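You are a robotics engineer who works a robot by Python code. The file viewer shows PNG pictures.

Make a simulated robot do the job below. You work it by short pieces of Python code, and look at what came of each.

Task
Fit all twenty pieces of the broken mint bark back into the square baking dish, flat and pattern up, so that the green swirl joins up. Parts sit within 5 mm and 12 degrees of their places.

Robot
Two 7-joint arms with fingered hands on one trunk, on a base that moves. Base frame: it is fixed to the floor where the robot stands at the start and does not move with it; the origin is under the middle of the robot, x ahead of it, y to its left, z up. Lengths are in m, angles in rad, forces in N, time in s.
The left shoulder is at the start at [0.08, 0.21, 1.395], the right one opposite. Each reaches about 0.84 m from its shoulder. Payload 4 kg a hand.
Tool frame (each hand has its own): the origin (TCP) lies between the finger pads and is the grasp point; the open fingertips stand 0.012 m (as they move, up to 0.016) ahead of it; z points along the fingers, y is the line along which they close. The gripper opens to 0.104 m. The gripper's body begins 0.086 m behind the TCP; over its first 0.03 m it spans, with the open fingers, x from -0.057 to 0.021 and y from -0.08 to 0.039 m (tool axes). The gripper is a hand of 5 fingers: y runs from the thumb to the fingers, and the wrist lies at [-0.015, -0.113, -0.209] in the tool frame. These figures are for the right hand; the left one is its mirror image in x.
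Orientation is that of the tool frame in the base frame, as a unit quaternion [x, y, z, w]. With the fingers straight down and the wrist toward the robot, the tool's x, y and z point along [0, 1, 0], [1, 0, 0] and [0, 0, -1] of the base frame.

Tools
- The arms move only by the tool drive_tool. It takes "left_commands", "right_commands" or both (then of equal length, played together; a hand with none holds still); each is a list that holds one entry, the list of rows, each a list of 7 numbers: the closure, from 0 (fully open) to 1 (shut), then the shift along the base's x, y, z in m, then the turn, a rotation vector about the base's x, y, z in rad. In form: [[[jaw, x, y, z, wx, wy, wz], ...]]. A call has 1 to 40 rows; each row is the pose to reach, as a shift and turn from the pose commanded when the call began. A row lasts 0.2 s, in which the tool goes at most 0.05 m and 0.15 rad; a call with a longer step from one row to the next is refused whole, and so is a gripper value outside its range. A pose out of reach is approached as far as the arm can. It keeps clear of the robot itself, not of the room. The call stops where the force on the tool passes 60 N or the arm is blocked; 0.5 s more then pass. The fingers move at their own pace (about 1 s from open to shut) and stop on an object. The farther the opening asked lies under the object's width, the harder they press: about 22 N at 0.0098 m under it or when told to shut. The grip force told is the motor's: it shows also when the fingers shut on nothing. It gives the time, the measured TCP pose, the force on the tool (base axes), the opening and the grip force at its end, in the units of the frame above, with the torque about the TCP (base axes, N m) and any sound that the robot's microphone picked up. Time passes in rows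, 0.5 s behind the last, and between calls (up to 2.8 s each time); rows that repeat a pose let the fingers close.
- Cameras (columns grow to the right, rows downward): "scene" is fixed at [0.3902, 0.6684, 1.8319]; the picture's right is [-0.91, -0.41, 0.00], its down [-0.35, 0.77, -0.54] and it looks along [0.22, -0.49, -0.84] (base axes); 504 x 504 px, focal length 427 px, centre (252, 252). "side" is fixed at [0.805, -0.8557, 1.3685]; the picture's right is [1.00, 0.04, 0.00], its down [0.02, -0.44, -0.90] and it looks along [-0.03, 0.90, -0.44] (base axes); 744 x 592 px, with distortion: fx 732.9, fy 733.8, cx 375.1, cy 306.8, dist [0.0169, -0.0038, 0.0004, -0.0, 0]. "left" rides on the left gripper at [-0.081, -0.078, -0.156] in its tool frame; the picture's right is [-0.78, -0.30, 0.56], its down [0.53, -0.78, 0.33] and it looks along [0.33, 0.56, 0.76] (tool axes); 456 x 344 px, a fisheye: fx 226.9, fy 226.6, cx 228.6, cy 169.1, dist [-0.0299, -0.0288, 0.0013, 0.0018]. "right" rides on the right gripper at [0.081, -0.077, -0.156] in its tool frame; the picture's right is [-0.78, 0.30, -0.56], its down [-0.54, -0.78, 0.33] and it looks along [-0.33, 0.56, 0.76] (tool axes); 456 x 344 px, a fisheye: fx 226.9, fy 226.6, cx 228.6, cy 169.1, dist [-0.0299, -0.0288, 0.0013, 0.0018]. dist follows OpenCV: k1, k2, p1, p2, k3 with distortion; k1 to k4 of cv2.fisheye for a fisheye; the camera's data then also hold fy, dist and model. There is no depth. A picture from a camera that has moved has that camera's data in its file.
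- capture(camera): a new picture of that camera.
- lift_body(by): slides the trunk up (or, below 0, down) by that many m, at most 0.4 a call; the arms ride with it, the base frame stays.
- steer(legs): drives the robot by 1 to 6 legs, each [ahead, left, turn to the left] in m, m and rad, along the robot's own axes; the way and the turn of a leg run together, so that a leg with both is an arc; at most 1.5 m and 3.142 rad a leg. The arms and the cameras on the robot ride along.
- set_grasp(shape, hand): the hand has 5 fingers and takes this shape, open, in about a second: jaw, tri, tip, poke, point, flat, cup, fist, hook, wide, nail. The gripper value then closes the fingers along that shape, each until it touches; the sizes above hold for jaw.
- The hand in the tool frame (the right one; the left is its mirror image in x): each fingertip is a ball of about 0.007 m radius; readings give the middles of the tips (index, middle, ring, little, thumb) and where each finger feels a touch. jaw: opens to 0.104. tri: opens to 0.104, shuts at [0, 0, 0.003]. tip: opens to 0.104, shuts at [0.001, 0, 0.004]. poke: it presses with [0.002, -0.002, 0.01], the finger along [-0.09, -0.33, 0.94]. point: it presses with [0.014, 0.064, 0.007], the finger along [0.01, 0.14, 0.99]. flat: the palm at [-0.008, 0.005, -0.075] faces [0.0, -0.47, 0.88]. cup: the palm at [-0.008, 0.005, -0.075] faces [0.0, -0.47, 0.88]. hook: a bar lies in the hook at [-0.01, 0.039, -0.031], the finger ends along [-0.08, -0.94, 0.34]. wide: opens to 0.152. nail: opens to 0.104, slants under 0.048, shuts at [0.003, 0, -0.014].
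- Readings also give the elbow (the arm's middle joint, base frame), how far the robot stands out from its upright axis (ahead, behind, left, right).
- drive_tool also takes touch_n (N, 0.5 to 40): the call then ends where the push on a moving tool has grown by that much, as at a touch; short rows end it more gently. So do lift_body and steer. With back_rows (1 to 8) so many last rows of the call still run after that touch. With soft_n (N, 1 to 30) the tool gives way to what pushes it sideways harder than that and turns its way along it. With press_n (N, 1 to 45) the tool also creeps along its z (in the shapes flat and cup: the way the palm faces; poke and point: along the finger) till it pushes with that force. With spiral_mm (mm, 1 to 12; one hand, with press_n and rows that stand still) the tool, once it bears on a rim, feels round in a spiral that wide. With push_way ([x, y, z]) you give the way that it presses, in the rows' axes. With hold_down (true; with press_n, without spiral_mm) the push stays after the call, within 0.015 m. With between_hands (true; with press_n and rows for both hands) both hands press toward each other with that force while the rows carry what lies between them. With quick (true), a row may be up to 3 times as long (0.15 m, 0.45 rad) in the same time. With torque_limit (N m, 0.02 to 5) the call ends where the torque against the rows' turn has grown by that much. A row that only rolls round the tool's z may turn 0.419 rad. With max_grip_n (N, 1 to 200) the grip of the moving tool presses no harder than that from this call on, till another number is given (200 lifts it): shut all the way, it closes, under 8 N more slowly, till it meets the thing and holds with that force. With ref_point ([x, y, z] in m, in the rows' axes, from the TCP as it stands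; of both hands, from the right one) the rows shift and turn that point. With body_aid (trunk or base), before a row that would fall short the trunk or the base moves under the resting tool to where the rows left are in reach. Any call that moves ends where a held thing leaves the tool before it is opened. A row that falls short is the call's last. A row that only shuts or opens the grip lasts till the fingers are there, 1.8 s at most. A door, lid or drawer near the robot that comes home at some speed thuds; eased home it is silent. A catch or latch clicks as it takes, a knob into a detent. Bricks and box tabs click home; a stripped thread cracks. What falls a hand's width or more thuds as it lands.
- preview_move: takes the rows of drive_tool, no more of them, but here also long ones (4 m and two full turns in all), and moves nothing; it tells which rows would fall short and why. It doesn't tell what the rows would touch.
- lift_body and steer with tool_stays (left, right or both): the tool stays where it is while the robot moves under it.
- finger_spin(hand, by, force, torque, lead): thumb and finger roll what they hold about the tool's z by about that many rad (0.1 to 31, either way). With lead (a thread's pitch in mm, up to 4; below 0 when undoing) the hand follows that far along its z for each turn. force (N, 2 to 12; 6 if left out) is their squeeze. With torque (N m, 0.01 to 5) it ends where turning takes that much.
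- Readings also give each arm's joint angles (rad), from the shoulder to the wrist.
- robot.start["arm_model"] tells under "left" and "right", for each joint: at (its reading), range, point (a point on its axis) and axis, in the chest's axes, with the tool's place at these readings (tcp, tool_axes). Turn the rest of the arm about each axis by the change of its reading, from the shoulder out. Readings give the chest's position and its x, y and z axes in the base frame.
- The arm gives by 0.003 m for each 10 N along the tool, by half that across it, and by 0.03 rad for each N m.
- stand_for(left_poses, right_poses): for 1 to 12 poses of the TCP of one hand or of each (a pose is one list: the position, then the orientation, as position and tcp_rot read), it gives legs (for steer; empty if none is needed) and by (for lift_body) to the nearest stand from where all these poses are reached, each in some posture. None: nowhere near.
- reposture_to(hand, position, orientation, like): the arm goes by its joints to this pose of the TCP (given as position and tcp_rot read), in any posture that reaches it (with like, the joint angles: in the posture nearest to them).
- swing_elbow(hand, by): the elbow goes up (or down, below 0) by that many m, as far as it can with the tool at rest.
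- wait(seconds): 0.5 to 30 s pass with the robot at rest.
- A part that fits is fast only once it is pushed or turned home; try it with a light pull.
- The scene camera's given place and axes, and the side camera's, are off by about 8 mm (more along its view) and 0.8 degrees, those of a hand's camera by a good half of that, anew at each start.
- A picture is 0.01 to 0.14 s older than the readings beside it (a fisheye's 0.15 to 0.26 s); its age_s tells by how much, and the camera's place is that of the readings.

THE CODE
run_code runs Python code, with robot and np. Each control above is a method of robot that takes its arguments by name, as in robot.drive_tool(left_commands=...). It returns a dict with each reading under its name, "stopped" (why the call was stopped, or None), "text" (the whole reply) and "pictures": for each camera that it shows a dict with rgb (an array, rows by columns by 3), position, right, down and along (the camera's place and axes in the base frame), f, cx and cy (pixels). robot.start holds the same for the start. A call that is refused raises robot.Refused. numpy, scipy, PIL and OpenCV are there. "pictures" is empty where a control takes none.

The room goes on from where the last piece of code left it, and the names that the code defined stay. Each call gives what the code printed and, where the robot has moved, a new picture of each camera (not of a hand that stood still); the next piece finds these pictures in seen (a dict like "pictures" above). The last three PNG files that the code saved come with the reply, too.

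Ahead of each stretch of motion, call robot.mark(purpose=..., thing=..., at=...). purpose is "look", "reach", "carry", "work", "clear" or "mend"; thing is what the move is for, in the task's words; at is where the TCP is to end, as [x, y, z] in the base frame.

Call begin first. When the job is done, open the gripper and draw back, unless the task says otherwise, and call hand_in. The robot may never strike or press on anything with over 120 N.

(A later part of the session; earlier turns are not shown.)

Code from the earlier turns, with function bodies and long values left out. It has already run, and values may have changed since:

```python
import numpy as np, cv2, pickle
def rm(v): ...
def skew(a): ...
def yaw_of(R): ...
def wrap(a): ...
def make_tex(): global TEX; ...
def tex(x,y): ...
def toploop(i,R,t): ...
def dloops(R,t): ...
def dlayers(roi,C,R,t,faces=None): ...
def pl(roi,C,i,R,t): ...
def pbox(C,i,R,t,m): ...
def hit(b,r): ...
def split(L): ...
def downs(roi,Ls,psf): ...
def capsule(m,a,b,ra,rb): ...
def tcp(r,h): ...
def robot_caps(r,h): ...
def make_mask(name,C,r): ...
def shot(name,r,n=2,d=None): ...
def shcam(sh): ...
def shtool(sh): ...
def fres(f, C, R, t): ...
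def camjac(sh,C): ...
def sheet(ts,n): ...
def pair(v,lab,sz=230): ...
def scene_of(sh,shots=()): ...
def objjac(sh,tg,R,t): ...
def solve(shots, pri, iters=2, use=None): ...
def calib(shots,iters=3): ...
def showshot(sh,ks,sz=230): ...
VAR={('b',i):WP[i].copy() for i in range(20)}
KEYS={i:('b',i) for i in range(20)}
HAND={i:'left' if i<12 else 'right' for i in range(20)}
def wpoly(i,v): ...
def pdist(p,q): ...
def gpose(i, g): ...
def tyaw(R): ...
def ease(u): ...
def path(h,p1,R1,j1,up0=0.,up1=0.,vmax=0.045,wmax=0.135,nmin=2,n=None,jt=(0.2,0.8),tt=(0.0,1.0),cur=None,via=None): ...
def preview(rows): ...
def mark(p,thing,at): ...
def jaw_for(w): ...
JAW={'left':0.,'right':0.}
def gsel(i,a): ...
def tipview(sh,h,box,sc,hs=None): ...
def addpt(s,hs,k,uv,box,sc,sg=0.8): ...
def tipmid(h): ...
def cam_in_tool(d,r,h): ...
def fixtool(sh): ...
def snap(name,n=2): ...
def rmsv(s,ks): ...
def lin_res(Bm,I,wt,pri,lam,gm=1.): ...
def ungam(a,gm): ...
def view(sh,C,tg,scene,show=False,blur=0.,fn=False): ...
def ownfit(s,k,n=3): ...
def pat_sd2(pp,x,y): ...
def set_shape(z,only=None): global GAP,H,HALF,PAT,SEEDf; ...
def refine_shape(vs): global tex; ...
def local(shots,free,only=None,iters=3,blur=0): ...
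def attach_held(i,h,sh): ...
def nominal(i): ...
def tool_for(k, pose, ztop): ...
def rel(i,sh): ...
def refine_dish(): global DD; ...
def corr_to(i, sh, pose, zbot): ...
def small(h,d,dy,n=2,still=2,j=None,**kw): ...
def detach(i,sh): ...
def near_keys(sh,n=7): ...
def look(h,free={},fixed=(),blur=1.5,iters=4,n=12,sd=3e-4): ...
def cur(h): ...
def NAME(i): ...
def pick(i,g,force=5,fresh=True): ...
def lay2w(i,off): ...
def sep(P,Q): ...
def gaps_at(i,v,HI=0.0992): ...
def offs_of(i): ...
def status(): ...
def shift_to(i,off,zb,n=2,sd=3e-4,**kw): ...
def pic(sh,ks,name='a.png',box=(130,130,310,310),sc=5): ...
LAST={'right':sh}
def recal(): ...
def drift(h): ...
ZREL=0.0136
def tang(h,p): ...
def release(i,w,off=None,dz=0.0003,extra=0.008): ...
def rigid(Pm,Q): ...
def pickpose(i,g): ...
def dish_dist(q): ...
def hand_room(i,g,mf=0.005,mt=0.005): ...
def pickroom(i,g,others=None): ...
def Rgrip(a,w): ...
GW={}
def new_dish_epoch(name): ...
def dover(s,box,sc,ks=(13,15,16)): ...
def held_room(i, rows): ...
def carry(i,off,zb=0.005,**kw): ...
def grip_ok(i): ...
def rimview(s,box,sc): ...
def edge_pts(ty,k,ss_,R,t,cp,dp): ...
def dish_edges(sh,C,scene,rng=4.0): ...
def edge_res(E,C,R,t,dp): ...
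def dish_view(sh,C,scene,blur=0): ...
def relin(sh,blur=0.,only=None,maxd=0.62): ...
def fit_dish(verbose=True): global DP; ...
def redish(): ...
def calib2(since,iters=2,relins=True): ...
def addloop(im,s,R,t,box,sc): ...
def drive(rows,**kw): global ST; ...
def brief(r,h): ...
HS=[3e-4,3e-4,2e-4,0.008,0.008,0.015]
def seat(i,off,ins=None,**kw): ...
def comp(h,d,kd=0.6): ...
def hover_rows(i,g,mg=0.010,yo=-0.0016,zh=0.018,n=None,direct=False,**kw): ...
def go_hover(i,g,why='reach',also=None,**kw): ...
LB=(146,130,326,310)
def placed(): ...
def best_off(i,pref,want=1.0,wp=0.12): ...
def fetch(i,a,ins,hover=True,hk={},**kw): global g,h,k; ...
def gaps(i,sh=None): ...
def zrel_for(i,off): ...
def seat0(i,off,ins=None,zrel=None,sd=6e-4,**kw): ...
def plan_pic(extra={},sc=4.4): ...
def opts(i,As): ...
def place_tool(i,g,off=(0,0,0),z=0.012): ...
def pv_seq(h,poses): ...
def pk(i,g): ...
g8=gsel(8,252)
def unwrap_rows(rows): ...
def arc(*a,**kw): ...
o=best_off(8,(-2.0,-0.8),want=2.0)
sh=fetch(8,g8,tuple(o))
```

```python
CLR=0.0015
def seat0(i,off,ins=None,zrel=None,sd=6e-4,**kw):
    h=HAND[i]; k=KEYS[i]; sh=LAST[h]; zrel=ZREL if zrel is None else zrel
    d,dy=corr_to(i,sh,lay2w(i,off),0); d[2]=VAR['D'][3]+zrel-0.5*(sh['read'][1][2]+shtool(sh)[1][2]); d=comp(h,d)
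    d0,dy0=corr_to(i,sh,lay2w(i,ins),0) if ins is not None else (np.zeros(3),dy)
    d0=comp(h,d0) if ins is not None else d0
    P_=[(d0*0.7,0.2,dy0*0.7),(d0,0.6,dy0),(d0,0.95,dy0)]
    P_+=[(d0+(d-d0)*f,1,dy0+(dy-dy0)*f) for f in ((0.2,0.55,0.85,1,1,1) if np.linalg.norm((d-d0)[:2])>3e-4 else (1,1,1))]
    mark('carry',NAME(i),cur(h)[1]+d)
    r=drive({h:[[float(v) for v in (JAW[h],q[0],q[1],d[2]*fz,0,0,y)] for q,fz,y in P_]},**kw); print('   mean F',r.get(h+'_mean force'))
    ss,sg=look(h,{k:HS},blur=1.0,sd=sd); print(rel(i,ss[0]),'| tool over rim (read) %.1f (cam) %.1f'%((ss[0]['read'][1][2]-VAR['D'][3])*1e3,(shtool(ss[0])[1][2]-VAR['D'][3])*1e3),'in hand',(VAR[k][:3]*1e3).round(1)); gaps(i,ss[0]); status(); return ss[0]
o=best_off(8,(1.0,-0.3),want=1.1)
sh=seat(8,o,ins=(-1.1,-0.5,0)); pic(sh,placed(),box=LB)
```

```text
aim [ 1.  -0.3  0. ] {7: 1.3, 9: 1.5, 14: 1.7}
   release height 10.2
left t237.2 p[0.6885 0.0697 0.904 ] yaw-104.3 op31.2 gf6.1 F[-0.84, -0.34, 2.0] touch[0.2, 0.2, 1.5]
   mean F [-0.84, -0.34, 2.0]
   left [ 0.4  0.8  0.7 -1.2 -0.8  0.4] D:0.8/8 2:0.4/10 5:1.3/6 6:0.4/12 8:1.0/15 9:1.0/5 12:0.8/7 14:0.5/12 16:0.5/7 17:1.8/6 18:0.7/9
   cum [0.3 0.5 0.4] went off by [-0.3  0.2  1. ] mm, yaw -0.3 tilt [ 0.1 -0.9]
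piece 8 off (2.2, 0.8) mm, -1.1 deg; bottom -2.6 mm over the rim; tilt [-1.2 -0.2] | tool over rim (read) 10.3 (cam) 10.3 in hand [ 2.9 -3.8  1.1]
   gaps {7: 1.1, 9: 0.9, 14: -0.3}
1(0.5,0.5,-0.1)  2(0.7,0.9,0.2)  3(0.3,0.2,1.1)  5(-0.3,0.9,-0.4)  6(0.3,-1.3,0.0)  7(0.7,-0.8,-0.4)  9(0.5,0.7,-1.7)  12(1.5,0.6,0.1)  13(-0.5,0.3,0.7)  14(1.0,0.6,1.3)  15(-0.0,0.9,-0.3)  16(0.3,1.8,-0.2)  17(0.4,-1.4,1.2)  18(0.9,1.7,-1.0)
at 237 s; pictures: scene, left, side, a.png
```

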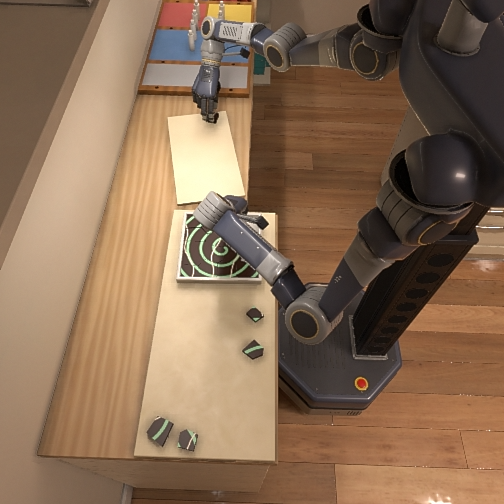

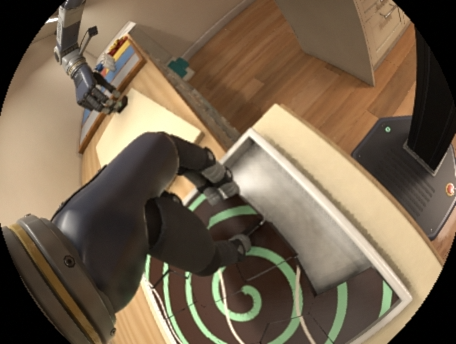

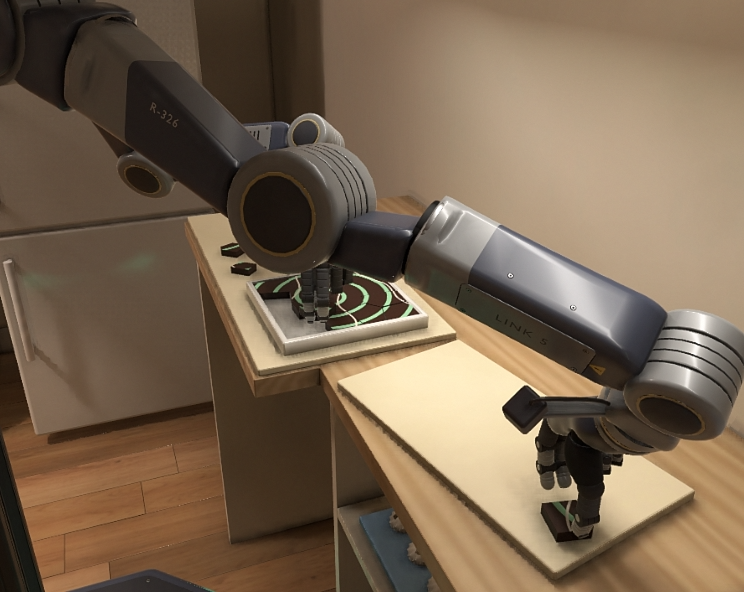

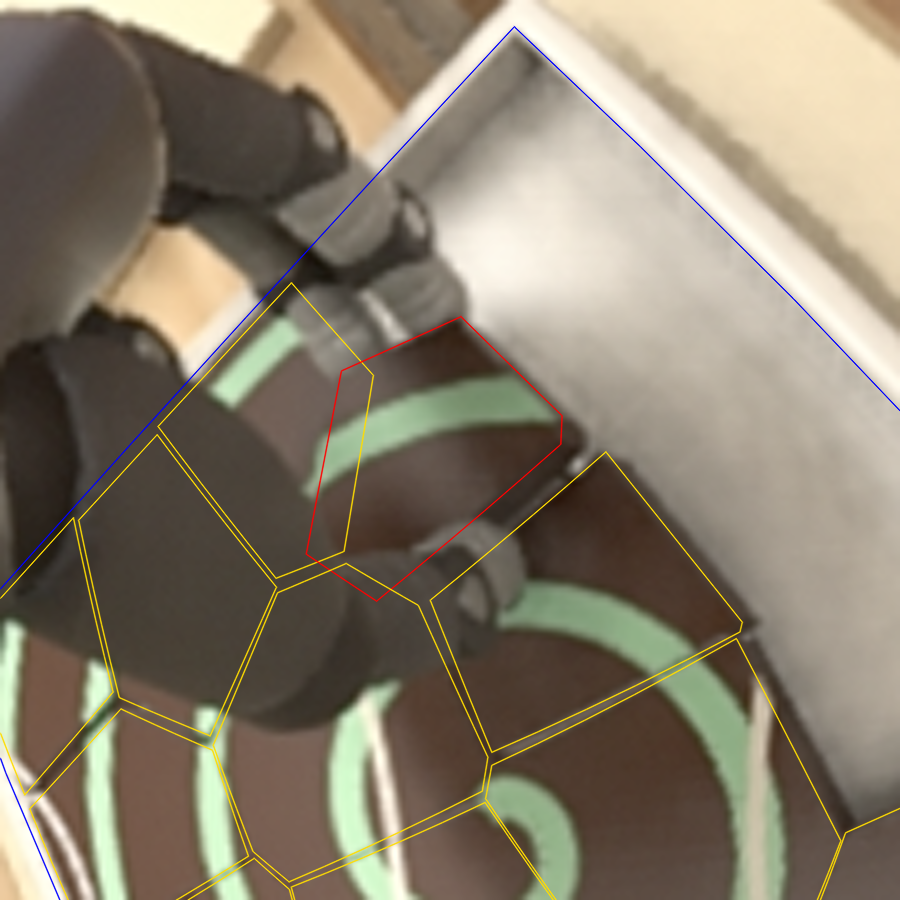

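```python
sh=release(8,GW[8],off=(1.0,0.1,-0.3),dz=0.0009); pic(sh,placed(),box=LB); plan_pic()
```

```text
left t239.5 p[0.6884 0.0686 0.9061] yaw-104.0 op47.2 gf0.1 F[-0.01, -0.15, 0.83] touch[None, None, 9.3]
   left [ 0.3  2.1  1.   0.1  0.  -0.1] D:0.6/8 2:0.4/9 5:1.1/5 6:0.7/11 7:0.5/6 8:0.5/9 9:1.3/7 12:0.8/7 14:0.6/13 16:0.6/7 17:1.5/5 18:0.5/11
   cum [ 0.1  0.6 -0.2] went off by [-0.1  0.2 -0.7] mm, yaw -0.4 tilt [ 0.  -1.4]
   settled by (tool x,y) [0.6 0.6] -0.5 deg
1(0.5,0.5,-0.1)  2(0.7,0.8,0.2)  3(0.3,0.2,1.1)  5(-0.1,0.8,-0.4)  6(0.4,-1.2,0.2)  7(0.7,-0.9,-0.1)  8(0.8,-1.1,-1.1)  9(-0.2,1.2,-3.8)  12(1.6,0.6,0.1)  13(-0.5,0.3,0.7)  14(1.0,0.4,1.1)  15(-0.0,0.9,-0.3)  16(0.3,1.9,0.1)  17(0.5,-1.5,1.3)  18(0.9,1.5,-0.9)
   gaps {7: 0.8, 9: 2.5, 14: 1.9}
at 240 s; pictures: scene, left, side, a.png, plan.png
```

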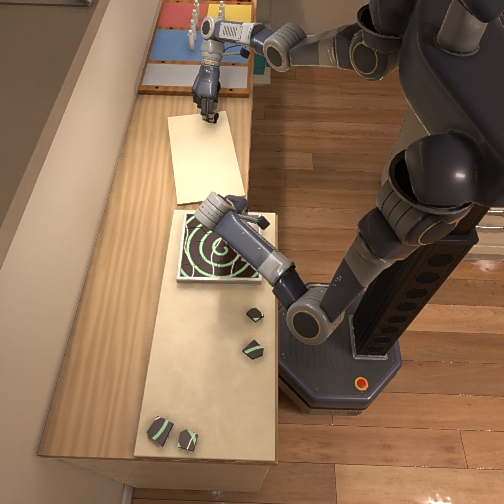

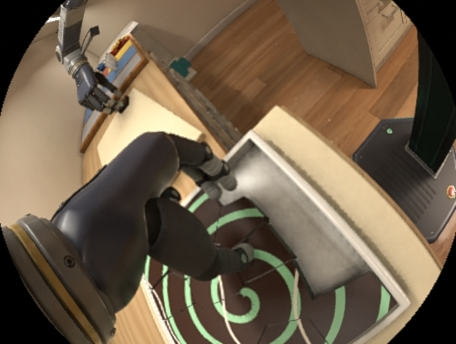

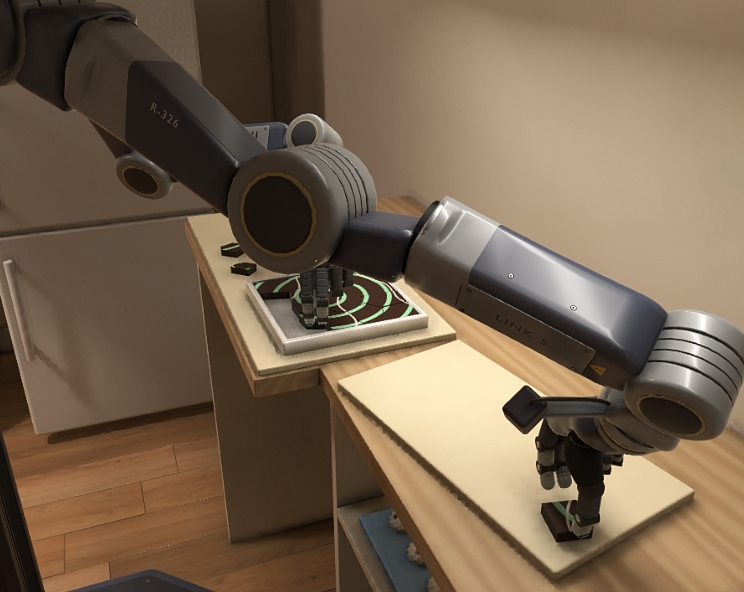

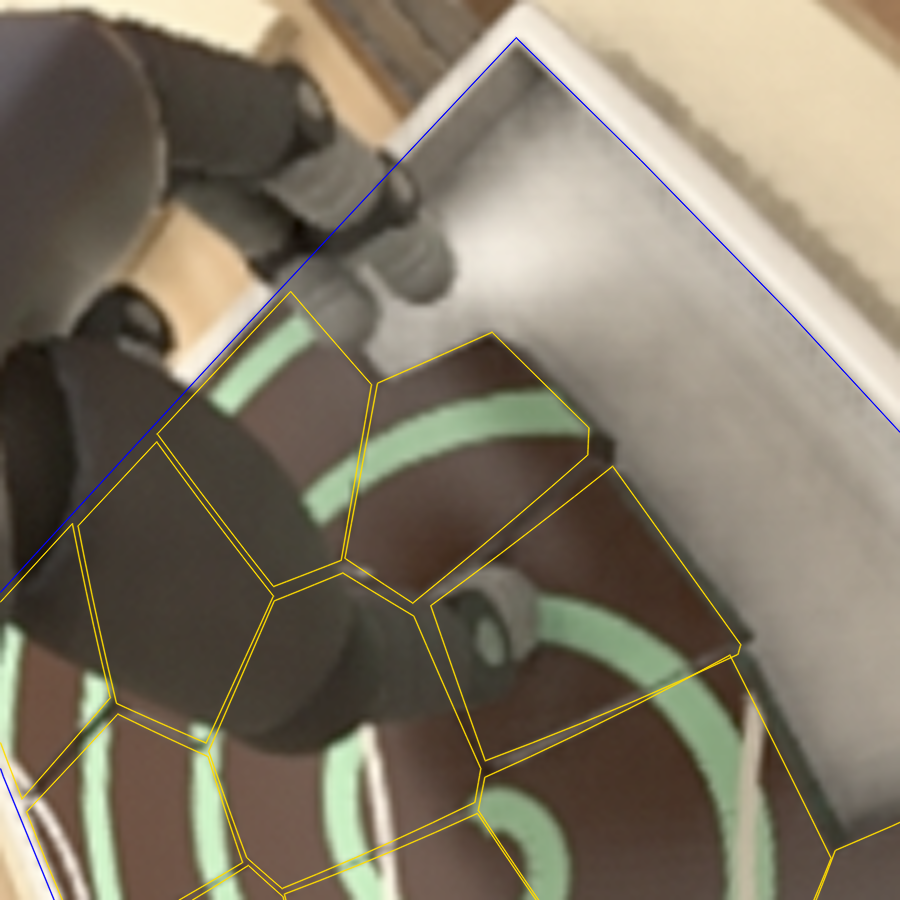

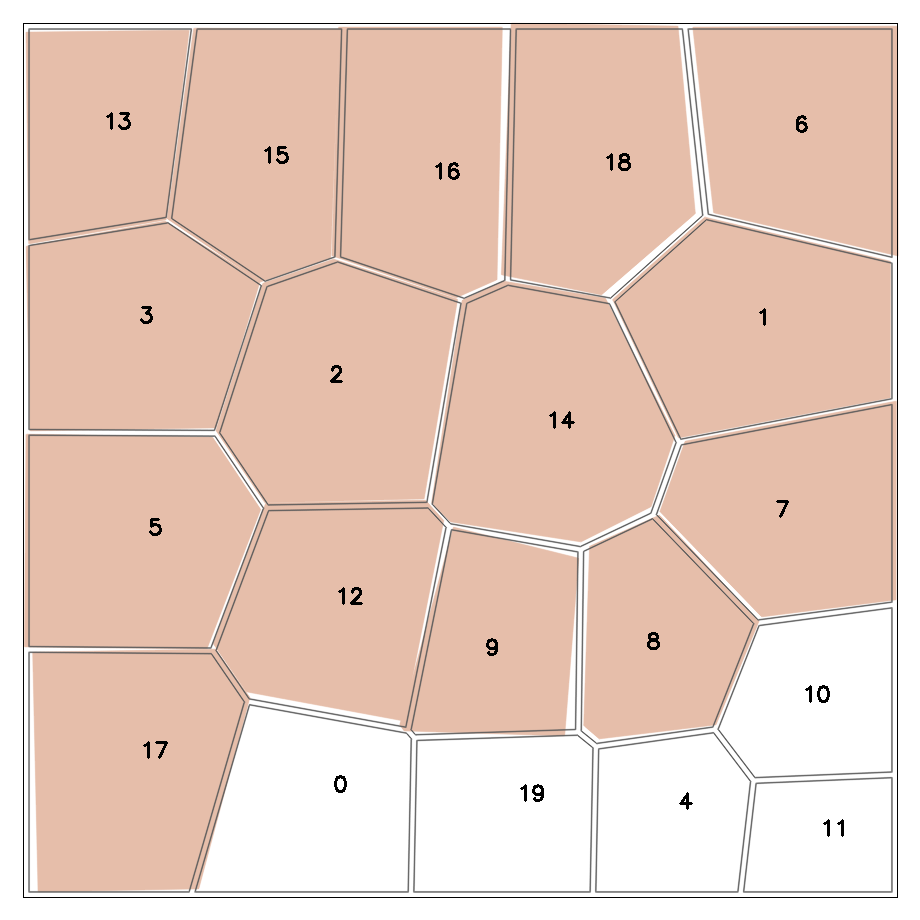

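```python
g10=gsel(10,6)
o=best_off(10,(-2.2,0.3),want=1.6)
sh=fetch(10,g10,tuple(o))
```

```text
aim [-2.8  0.1 -0. ] {7: 4.6, 8: 1.4, 'right': 1.5}
left t245.7 p[0.5128 0.3509 0.901 ] yaw51.7 op45.1 gf0.1 F[-0.16, -0.05, 0.13] touchNone
   left [-1.4 -0.6  1.2  2.6 -1.   1.3] 0:0.4/11 4:0.4/17 10:0.7/6 11:0.6/7
   cum [-0.   0.7  0.3] went off by [-0.1  0.1  0.5] mm, yaw 0.1 tilt [0.9 0.9]
   pick shift [  0.4  -0.4 -16.5] [0.  0.1 0. ] w 36.0
left t248.3 p[0.5134 0.3498 0.8862] yaw51.7 op32.9 gf6.1 F[-0.27, 0.11, -0.02] touch[0.1, -0.1, -0.7]
   left [-0.6 -1.1  0.8  3.1 -1.7 -1.5] 0:0.3/11 4:0.3/17 10:0.3/5 11:0.8/7
   cum [ 0.3 -0.3  0.7] went off by [ 0.5 -1.   0.5] mm, yaw -0.1 tilt [0.9 0.9]
   piece moved [-0.3  0.1 -1.3]
in hand [3.4 0.5 2.5]
   touch under the tips [ 0.1 -0.1 -0.7]
   rows 13 room on the way 8.9 mm
left t251.6 p[0.6915 0.0296 0.9101] yaw8.7 op32.7 gf6.2 F[0.45, -0.12, -0.44] touch[0.5, -0.7, -0.1]
   left [ 0.3  1.1  1.1  0.9  0.5 -0.5] D:0.7/8 1:0.5/9 6:0.2/9 7:0.6/13 10:0.4/6
   cum [-1.2  0.1 -0.7] went off by [-1.6  0.5 -1.6] mm, yaw 0.5 tilt [1.  0.5]
piece 10 off (-4.2, 0.2) mm, 1.5 deg; bottom 1.4 mm over the rim; tilt [ 0.  -0.2] in hand [2.9 0.7 2.6]
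   gaps {7: 5.5, 8: 1.6, 'right': 1.2}
1(0.6,0.2,-0.3)  2(0.7,0.8,0.2)  3(0.3,0.2,1.1)  5(-0.1,0.8,-0.4)  6(0.3,-1.1,0.3)  7(0.7,-1.2,0.2)  8(0.8,-1.1,-1.1)  9(-0.2,1.2,-3.8)  12(1.6,0.6,0.1)  13(-0.5,0.3,0.7)  14(1.0,0.4,1.1)  15(-0.0,0.9,-0.3)  16(0.3,1.9,0.1)  17(0.5,-1.5,1.3)  18(0.9,1.5,-0.9)
at 252 s; pictures: scene, left, side, a.png
```

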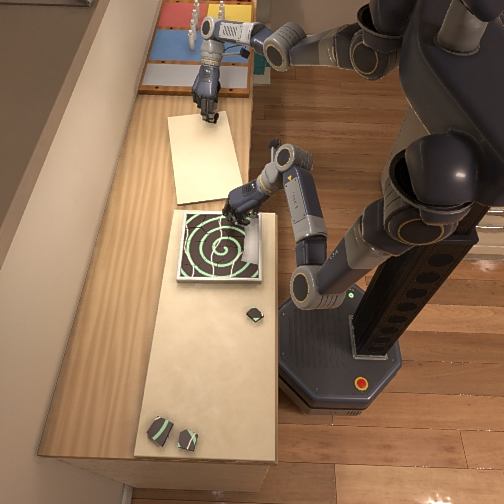

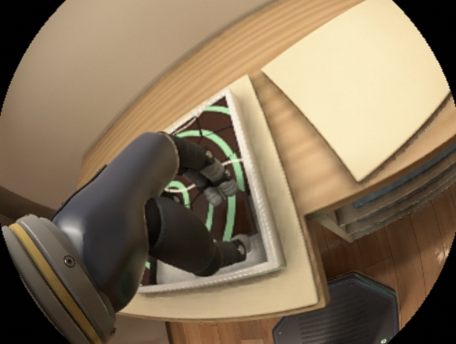

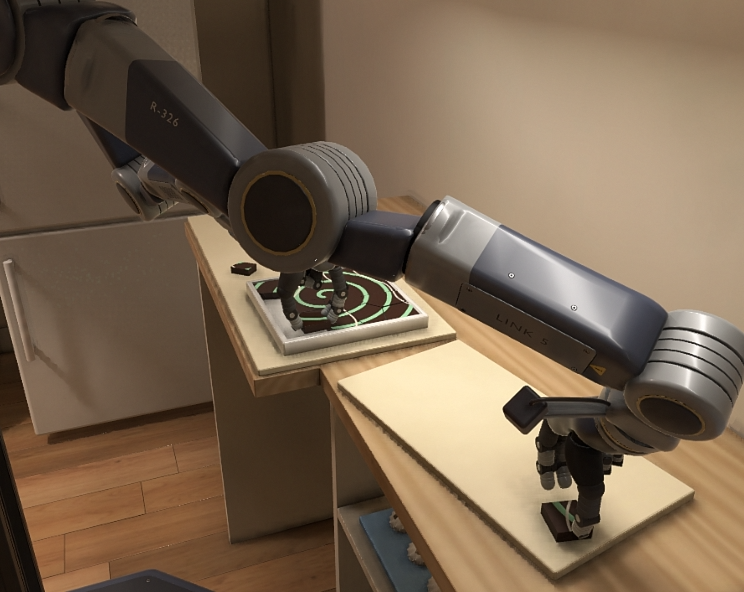

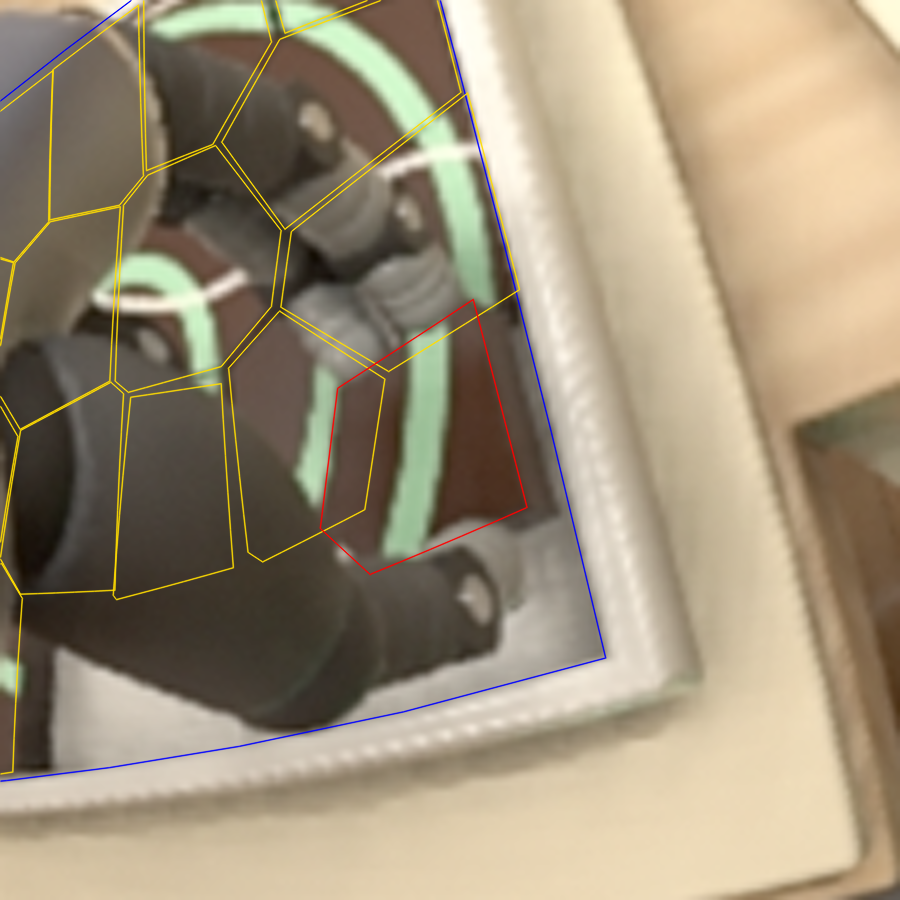

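```python
o=np.array([0.8,-0.1,0]); print({j:round(float(s)*1e3,1) for j,s in gaps_at(10,lay2w(10,o),0.0994).items()})
sh=seat(10,o,ins=(-3.8,0.2,0)); pic(sh,placed(),box=LB)
```

```text
{7: 1.0, 8: 0.2, 'right': 1.2}
   release height 10.2
left t253.4 p[0.6963 0.0316 0.9037] yaw6.9 op32.7 gf5.6 F[-0.17, -0.26, -0.61] touch[0.7, 0.6, -0.9]
   mean F [-0.17, -0.26, -0.61]
   left [-0.2 -0.3  0.4  0.4  2.2 -0.1] D:1.0/8 1:0.6/9 6:0.4/9 7:1.1/15 10:1.0/8
   cum [ 0.2  0.2 -0.1] went off by [1.3 0.1 0.5] mm, yaw -0.3 tilt [0.8 0.6]
piece 10 off (2.5, 0.5) mm, 0.1 deg; bottom -4.5 mm over the rim; tilt [-0.  0.] | tool over rim (read) 10.0 (cam) 9.9 in hand [2.5 1.1 2.6]
   gaps {7: -0.7, 8: -1.0, 'right': 1.9}
1(0.2,-0.1,0.0)  2(0.7,0.8,0.2)  3(0.3,0.2,1.1)  5(-0.1,0.8,-0.4)  6(-0.0,-1.2,0.6)  7(1.0,-1.5,1.3)  8(0.8,-1.1,-1.1)  9(-0.2,1.2,-3.8)  12(1.6,0.6,0.1)  13(-0.5,0.3,0.7)  14(1.0,0.4,1.1)  15(-0.0,0.9,-0.3)  16(0.3,1.9,0.1)  17(0.5,-1.5,1.3)  18(0.9,1.5,-0.9)
at 253 s; pictures: scene, left, side, a.png
```

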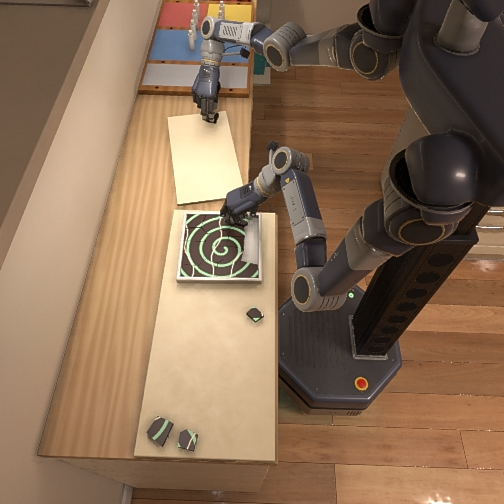

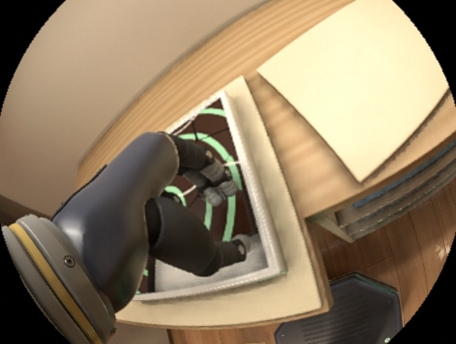

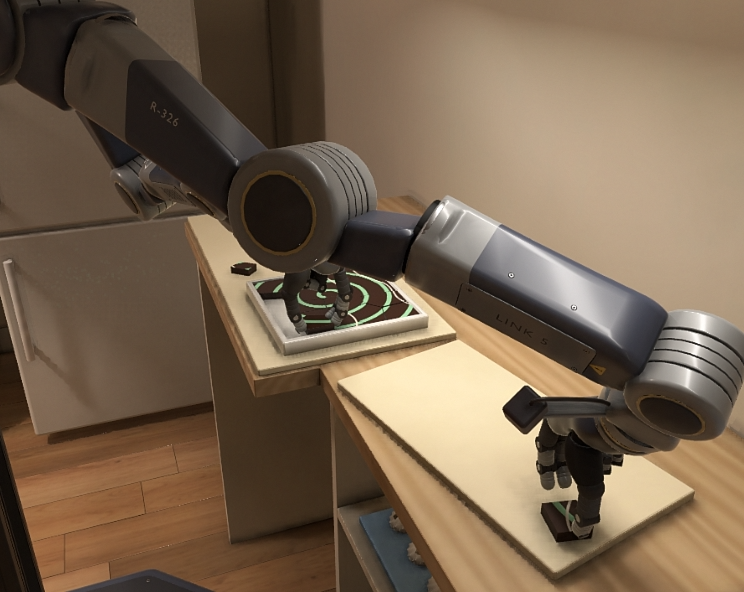

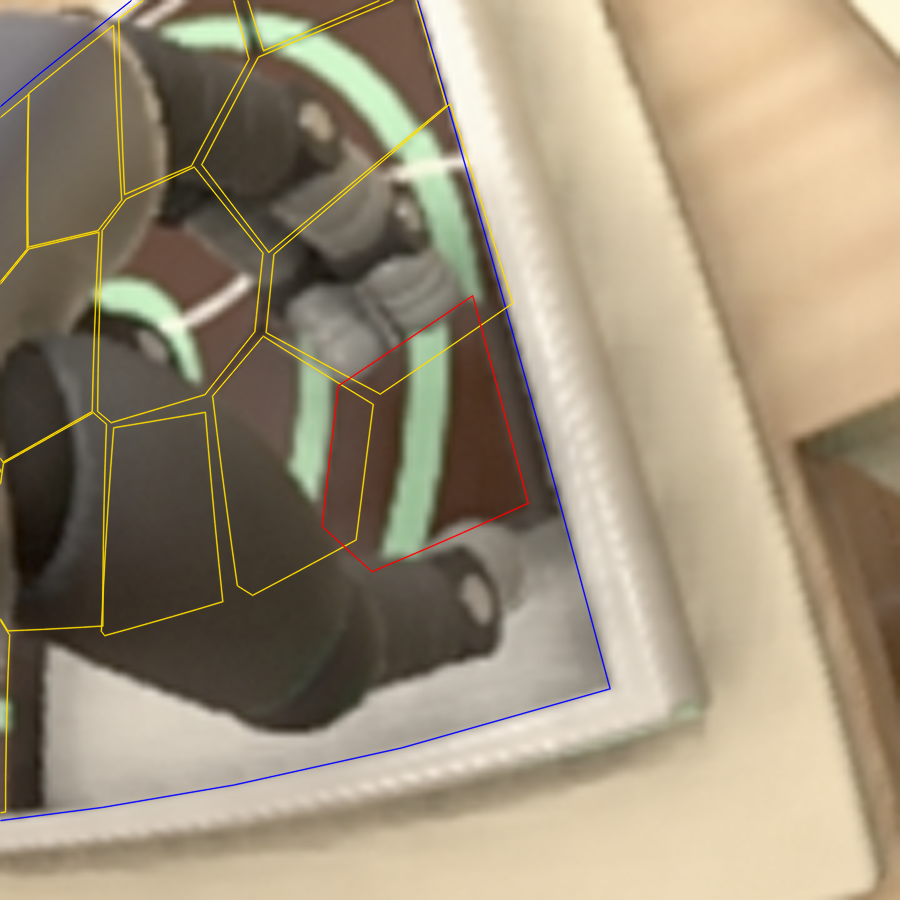

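```python
sh=release(10,GW[10],dz=0.0003); pic(sh,placed(),box=LB)
```

```text
left t255.0 p[0.6963 0.0317 0.9037] yaw6.9 op43.3 gf0.0 F[0.22, -0.11, -0.22] touchNone
   left [-0.3 -0.5  0.5  0.6  2.1 -0. ] D:1.3/8 1:0.6/10 6:0.4/9 7:0.7/15 8:1.2/6 10:1.4/13
   cum [-0.   0.  -0.2] went off by [-0.2 -0.1 -0.1] mm, yaw 0.0 tilt [0.8 0.6]
   settled by (tool x,y) [-2.4 -0.2] 0.4 deg
1(0.2,-0.1,0.4)  2(0.7,0.8,0.2)  3(0.3,0.2,1.1)  5(-0.1,0.8,-0.4)  6(-0.3,-1.3,0.7)  7(1.5,-1.4,0.5)  8(2.0,-1.5,0.5)  9(-0.2,1.2,-3.8)  10(2.4,-2.0,0.5)  12(1.6,0.6,0.1)  13(-0.5,0.3,0.7)  14(1.0,0.4,1.1)  15(-0.0,0.9,-0.3)  16(0.3,1.9,0.1)  17(0.5,-1.5,1.3)  18(0.9,1.5,-0.9)
   gaps {7: 0.4, 8: 1.6, 'right': -0.7}
at 255 s; pictures: scene, left, side, a.png
```

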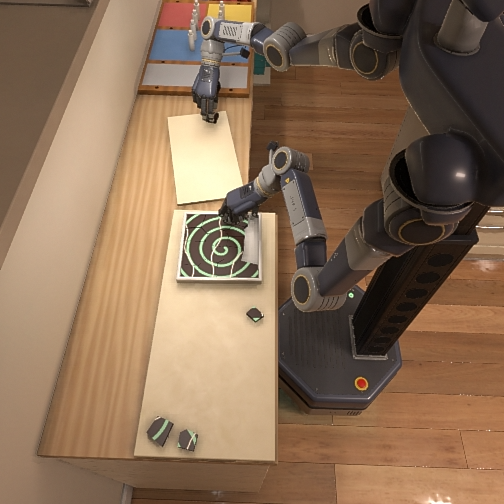

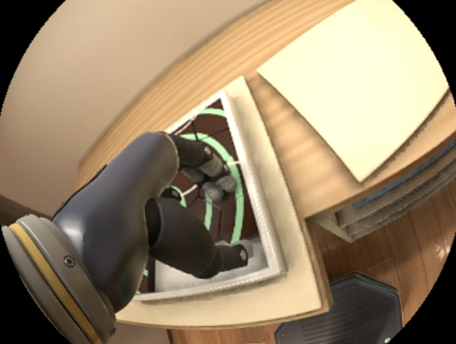

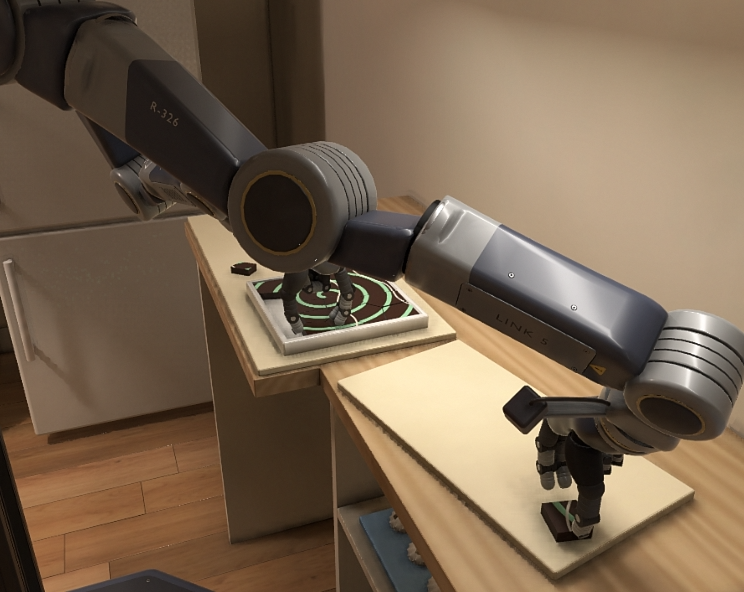

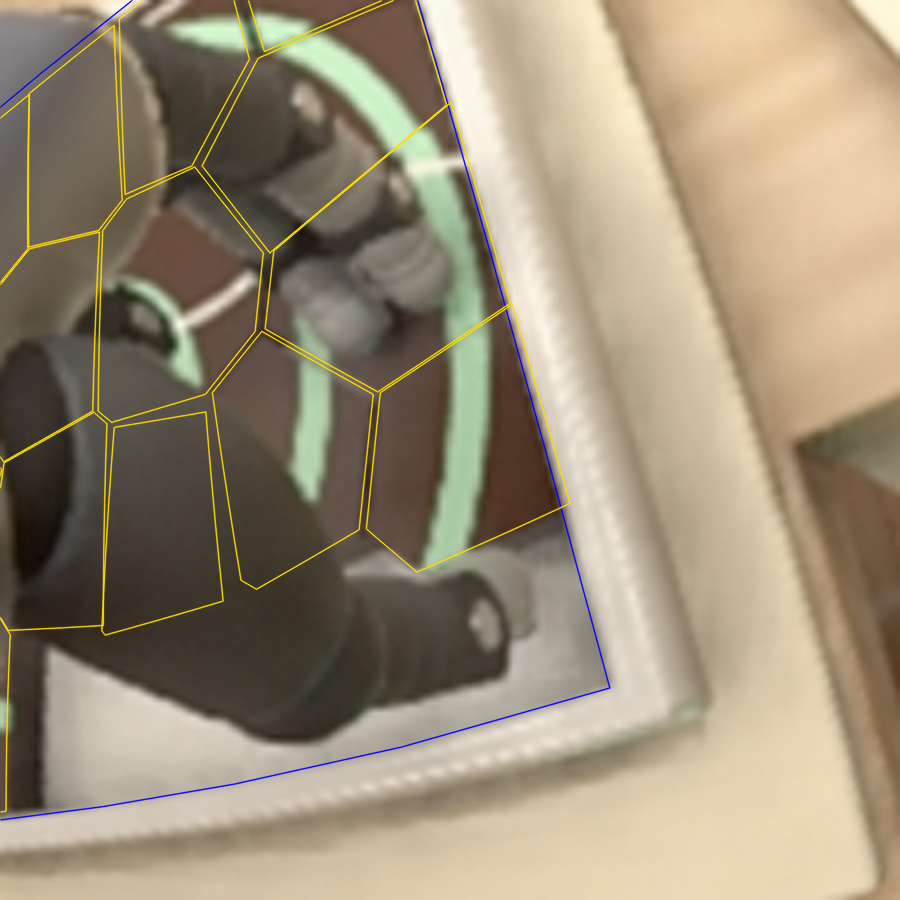

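```python
g11=gsel(11,2)
o=best_off(11,(1.0,2.0),want=2.2)
sh=fetch(11,g11,tuple(o))
```

```text
aim [1. 2. 0.] {10: 2.4, 'near': 2.3, 'right': 3.3}
left t257.9 p[0.5447 0.2687 0.9022] yaw48.8 op34.9 gf0.0 F[-0.27, -0.07, -0.1] touchNone
   left [ 1.  -1.1  0.7  2.4 -1.8 -6.1] D:1.1/8 2:1.1/14 3:0.7/21 5:0.3/11 11:0.4/9 12:0.9/9 13:0.7/17 15:1.0/17 17:0.6/8
   cum [-0.6 -0.8  0.4] went off by [-0.7 -0.9  0.7] mm, yaw -0.1 tilt [1.4 1.2]
   pick shift [  0.1  -0.  -16.6] [-0.1  0.2  1. ] w 25.3
left t260.4 p[0.5459 0.268  0.885 ] yaw49.5 op19.8 gf5.9 F[0.17, 0.18, 0.46] touch[0.7, 0.3, 0.4]
   left [ 1.1 -1.4  0.7  1.4 -4.8  0.4] D:0.8/8 3:0.5/15 5:0.4/10 11:0.2/8 12:1.5/15 13:0.5/9 15:0.4/17 17:0.4/8
   cum [ 0.2 -0.6 -0.5] went off by [ 0.7  0.1 -0.9] mm, yaw 0.2 tilt [1.3 1.2]
   piece moved [0.7 0.  1.7]
in hand [-0.3 -0.6  1.2]
   touch under the tips [0.7 0.3 0.4]
   rows 11 room on the way 9.5 mm
left t263.6 p[0.6646 0.023  0.9081] yaw1.5 op19.7 gf6.5 F[0.47, -0.1, -0.14] touch[0.0, -0.2, -0.2]
   left [-0.  -0.   1.   0.2 -2.2 -1.4] D:1.0/8 1:0.3/11 6:0.2/9 7:0.5/13 10:2.4/17 11:0.3/7
   cum [-0.   0.2 -2. ] went off by [-0.1  0.9 -1.7] mm, yaw 0.0 tilt [1.5 0. ]
piece 11 off (0.6, 2.5) mm, -0.3 deg; bottom 1.2 mm over the rim; tilt [ 0.3 -0.3] in hand [-0.6 -0.9  1.3]
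   gaps {10: 2.9, 'near': 1.9, 'right': 3.9}
1(0.3,0.1,0.1)  2(0.7,1.0,-0.8)  3(0.4,0.5,1.1)  5(-0.0,1.1,0.3)  6(-0.2,-1.4,0.3)  7(1.3,-1.3,-0.1)  8(2.0,-1.5,0.5)  9(-0.2,1.2,-3.8)  10(2.6,-2.2,1.1)  12(1.6,0.4,1.3)  13(-0.6,0.3,0.6)  14(1.0,0.4,1.1)  15(0.1,0.9,-0.5)  16(0.3,1.9,0.1)  17(0.8,-1.1,1.3)  18(0.9,1.5,-0.9)
at 264 s; pictures: scene, left, side, a.png
```

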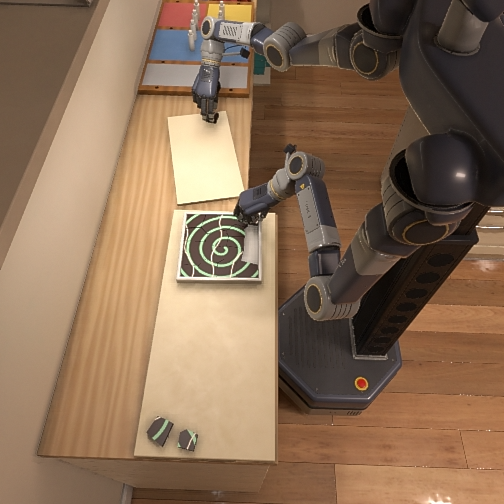

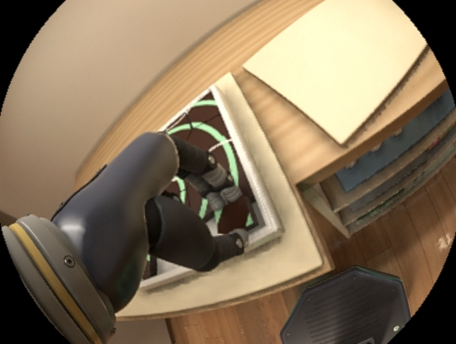

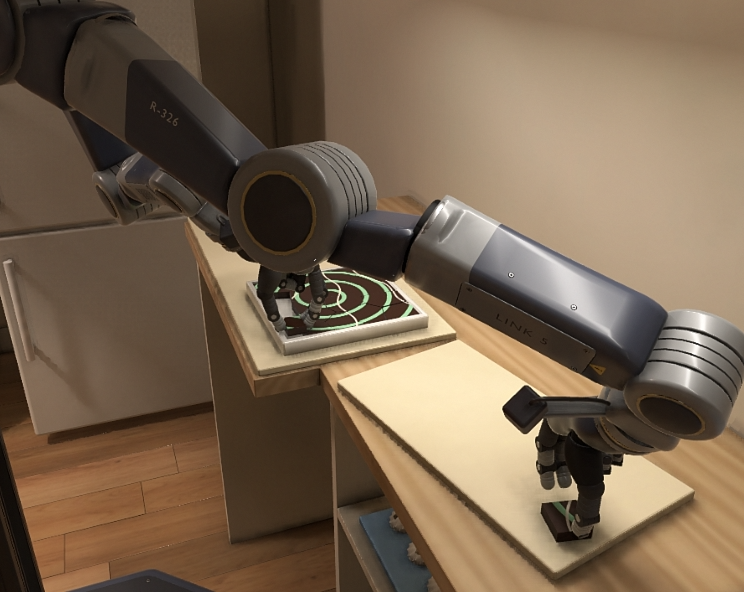

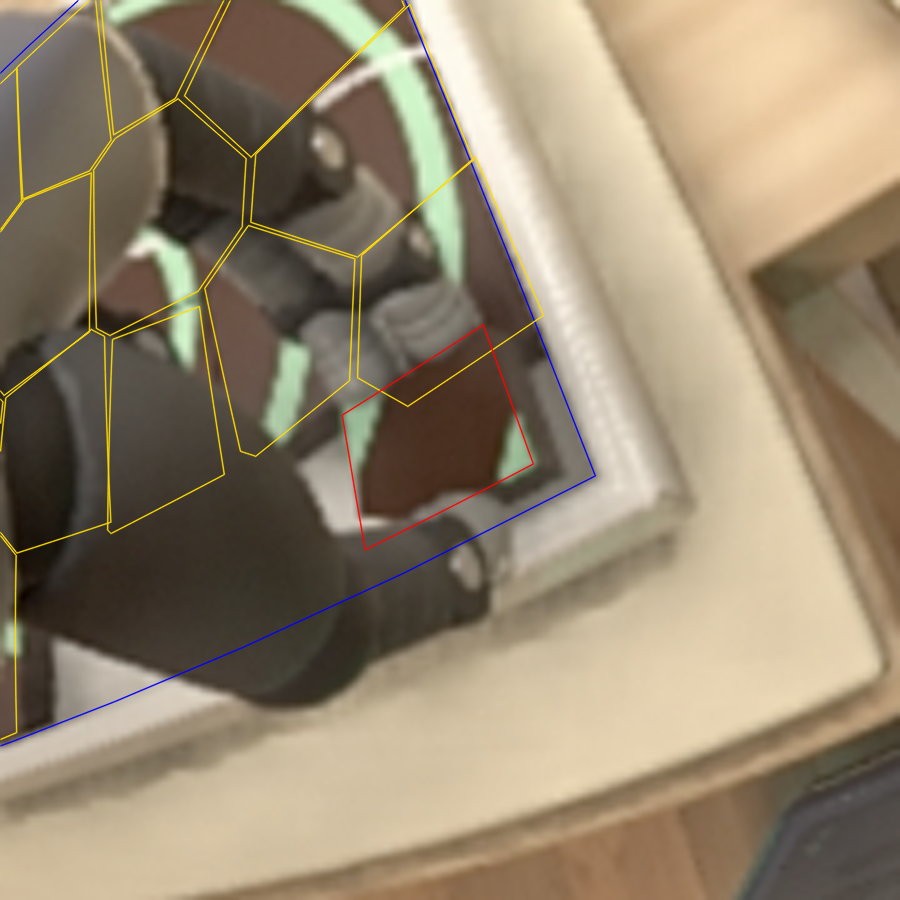

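```python
o=np.array([0.7,-0.1,0]); print({j:round(float(s)*1e3,1) for j,s in gaps_at(11,lay2w(11,o),0.0994).items()})
sh=seat(11,o,ins=(0.9,1.8,0)); pic(sh,placed(),box=LB)
```

```text
{10: 2.9, 'near': 2.0, 'right': 1.2}
   release height 11.8
left t265.5 p[0.6656 0.0212 0.9058] yaw1.6 op19.6 gf5.4 F[0.04, 0.58, 1.46] touch[0.0, -1.2, 1.5]
   mean F [0.04, 0.58, 1.46]
   left [ 0.2  0.1  1.1  1.3 -1.7 -0.9] D:0.9/8 1:0.4/15 6:0.1/8 7:0.4/18 10:2.0/20 11:0.5/13
   cum [0.7 0.5 0. ] went off by [0.8 0.4 2.1] mm, yaw -0.3 tilt [1.6 0. ]
piece 11 off (0.8, -0.1) mm, -1.2 deg; bottom -0.4 mm over the rim; tilt [ 0.3 -0.3] | tool over rim (read) 12.1 (cam) 12.6 in hand [-0.4 -0.7  1.2]
   gaps {10: 2.7, 'near': 1.9, 'right': 1.1}
1(0.6,0.1,0.7)  2(0.7,1.0,-0.8)  3(0.4,0.5,1.1)  5(-0.0,1.1,0.3)  6(-0.0,-1.4,0.1)  7(1.4,-1.4,0.2)  8(2.0,-1.5,0.5)  9(-0.2,1.2,-3.8)  10(2.9,-2.4,1.7)  12(1.6,0.4,1.3)  13(-0.6,0.3,0.6)  14(1.0,0.4,1.1)  15(0.1,0.9,-0.5)  16(0.3,1.9,0.1)  17(0.8,-1.1,1.3)  18(0.9,1.5,-0.9)
at 266 s; pictures: scene, side, a.png
```

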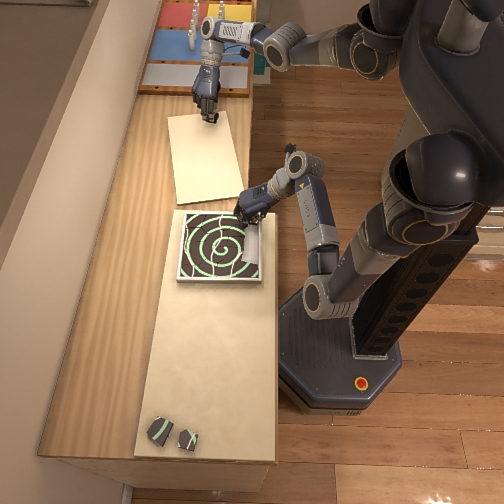

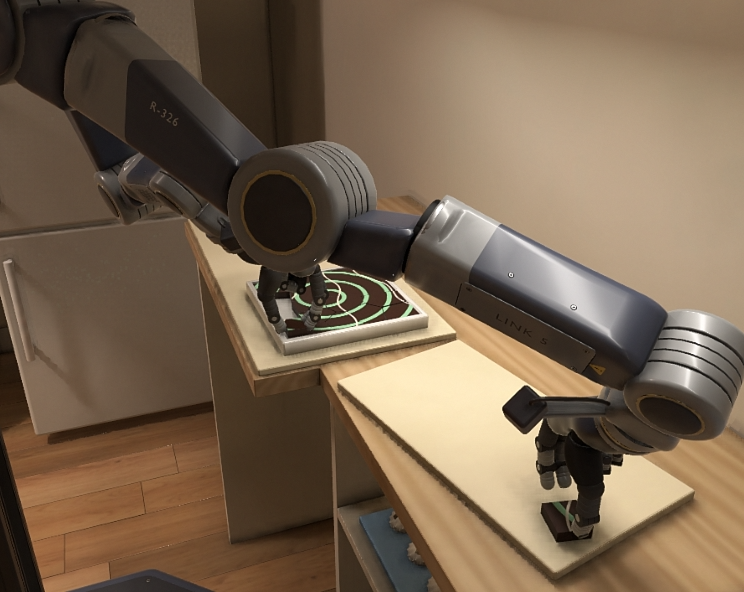

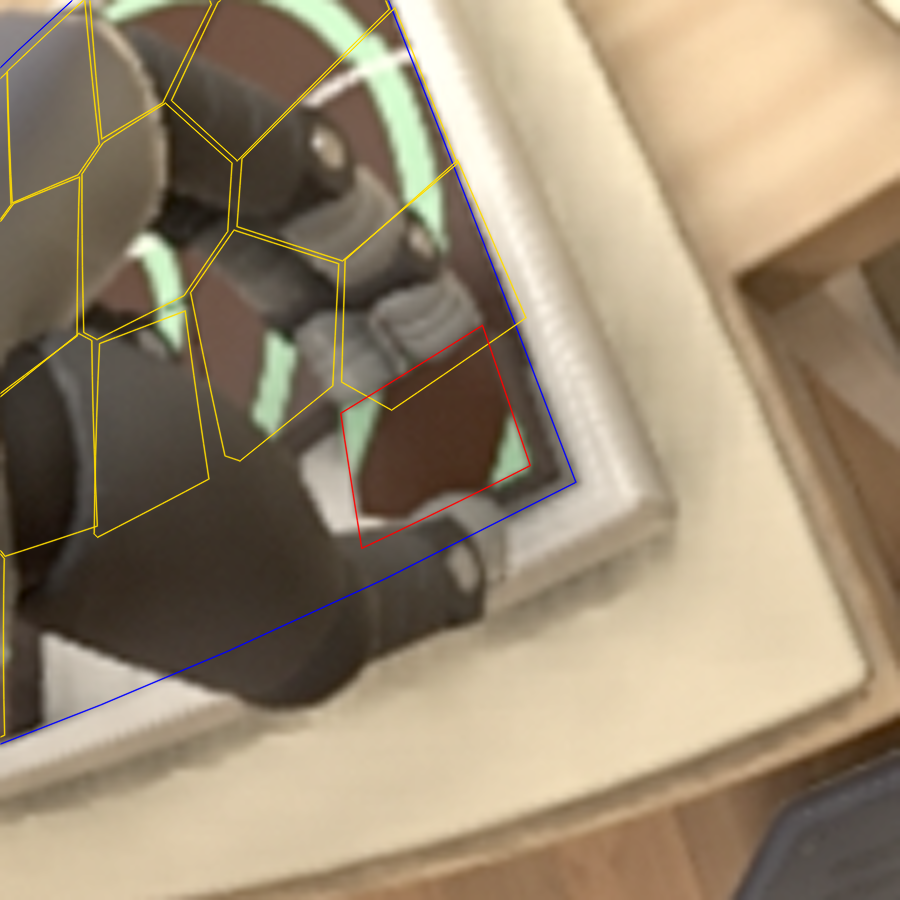

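```python
sh=release(11,GW[11],dz=0.0007,extra=0.007); pic(sh,placed(),box=LB)
```

```text
left t267.9 p[0.6648 0.0205 0.9065] yaw1.6 op30.8 gf0.0 F[-0.13, -0.07, -0.01] touchNone
   left [-0.9  0.2  0.5  1.1  0.5  0.4] D:0.6/8 1:0.9/11 6:0.2/10 7:0.1/11 10:1.0/19 11:1.0/18
   cum [0.2 0.1 0.3] went off by [-0.5 -0.4  0.4] mm, yaw 0.1 tilt [1.5 0. ]
   settled by (tool x,y) [1.1 0.9] 0.0 deg
1(0.5,-0.3,0.9)  2(0.7,1.0,-0.8)  3(0.4,0.5,1.1)  5(-0.0,1.1,0.3)  6(0.3,-1.7,0.3)  7(1.4,-1.5,0.0)  8(2.0,-1.5,0.5)  9(-0.2,1.2,-3.8)  10(2.2,-1.9,2.1)  11(1.2,0.6,-1.1)  12(1.6,0.4,1.3)  13(-0.6,0.3,0.6)  14(1.0,0.4,1.1)  15(0.1,0.9,-0.5)  16(0.3,1.9,0.1)  17(0.8,-1.1,1.3)  18(0.9,1.5,-0.9)
   gaps {10: 1.5, 'near': 2.3, 'right': 1.8}
at 268 s; pictures: scene, left, side, a.png
```

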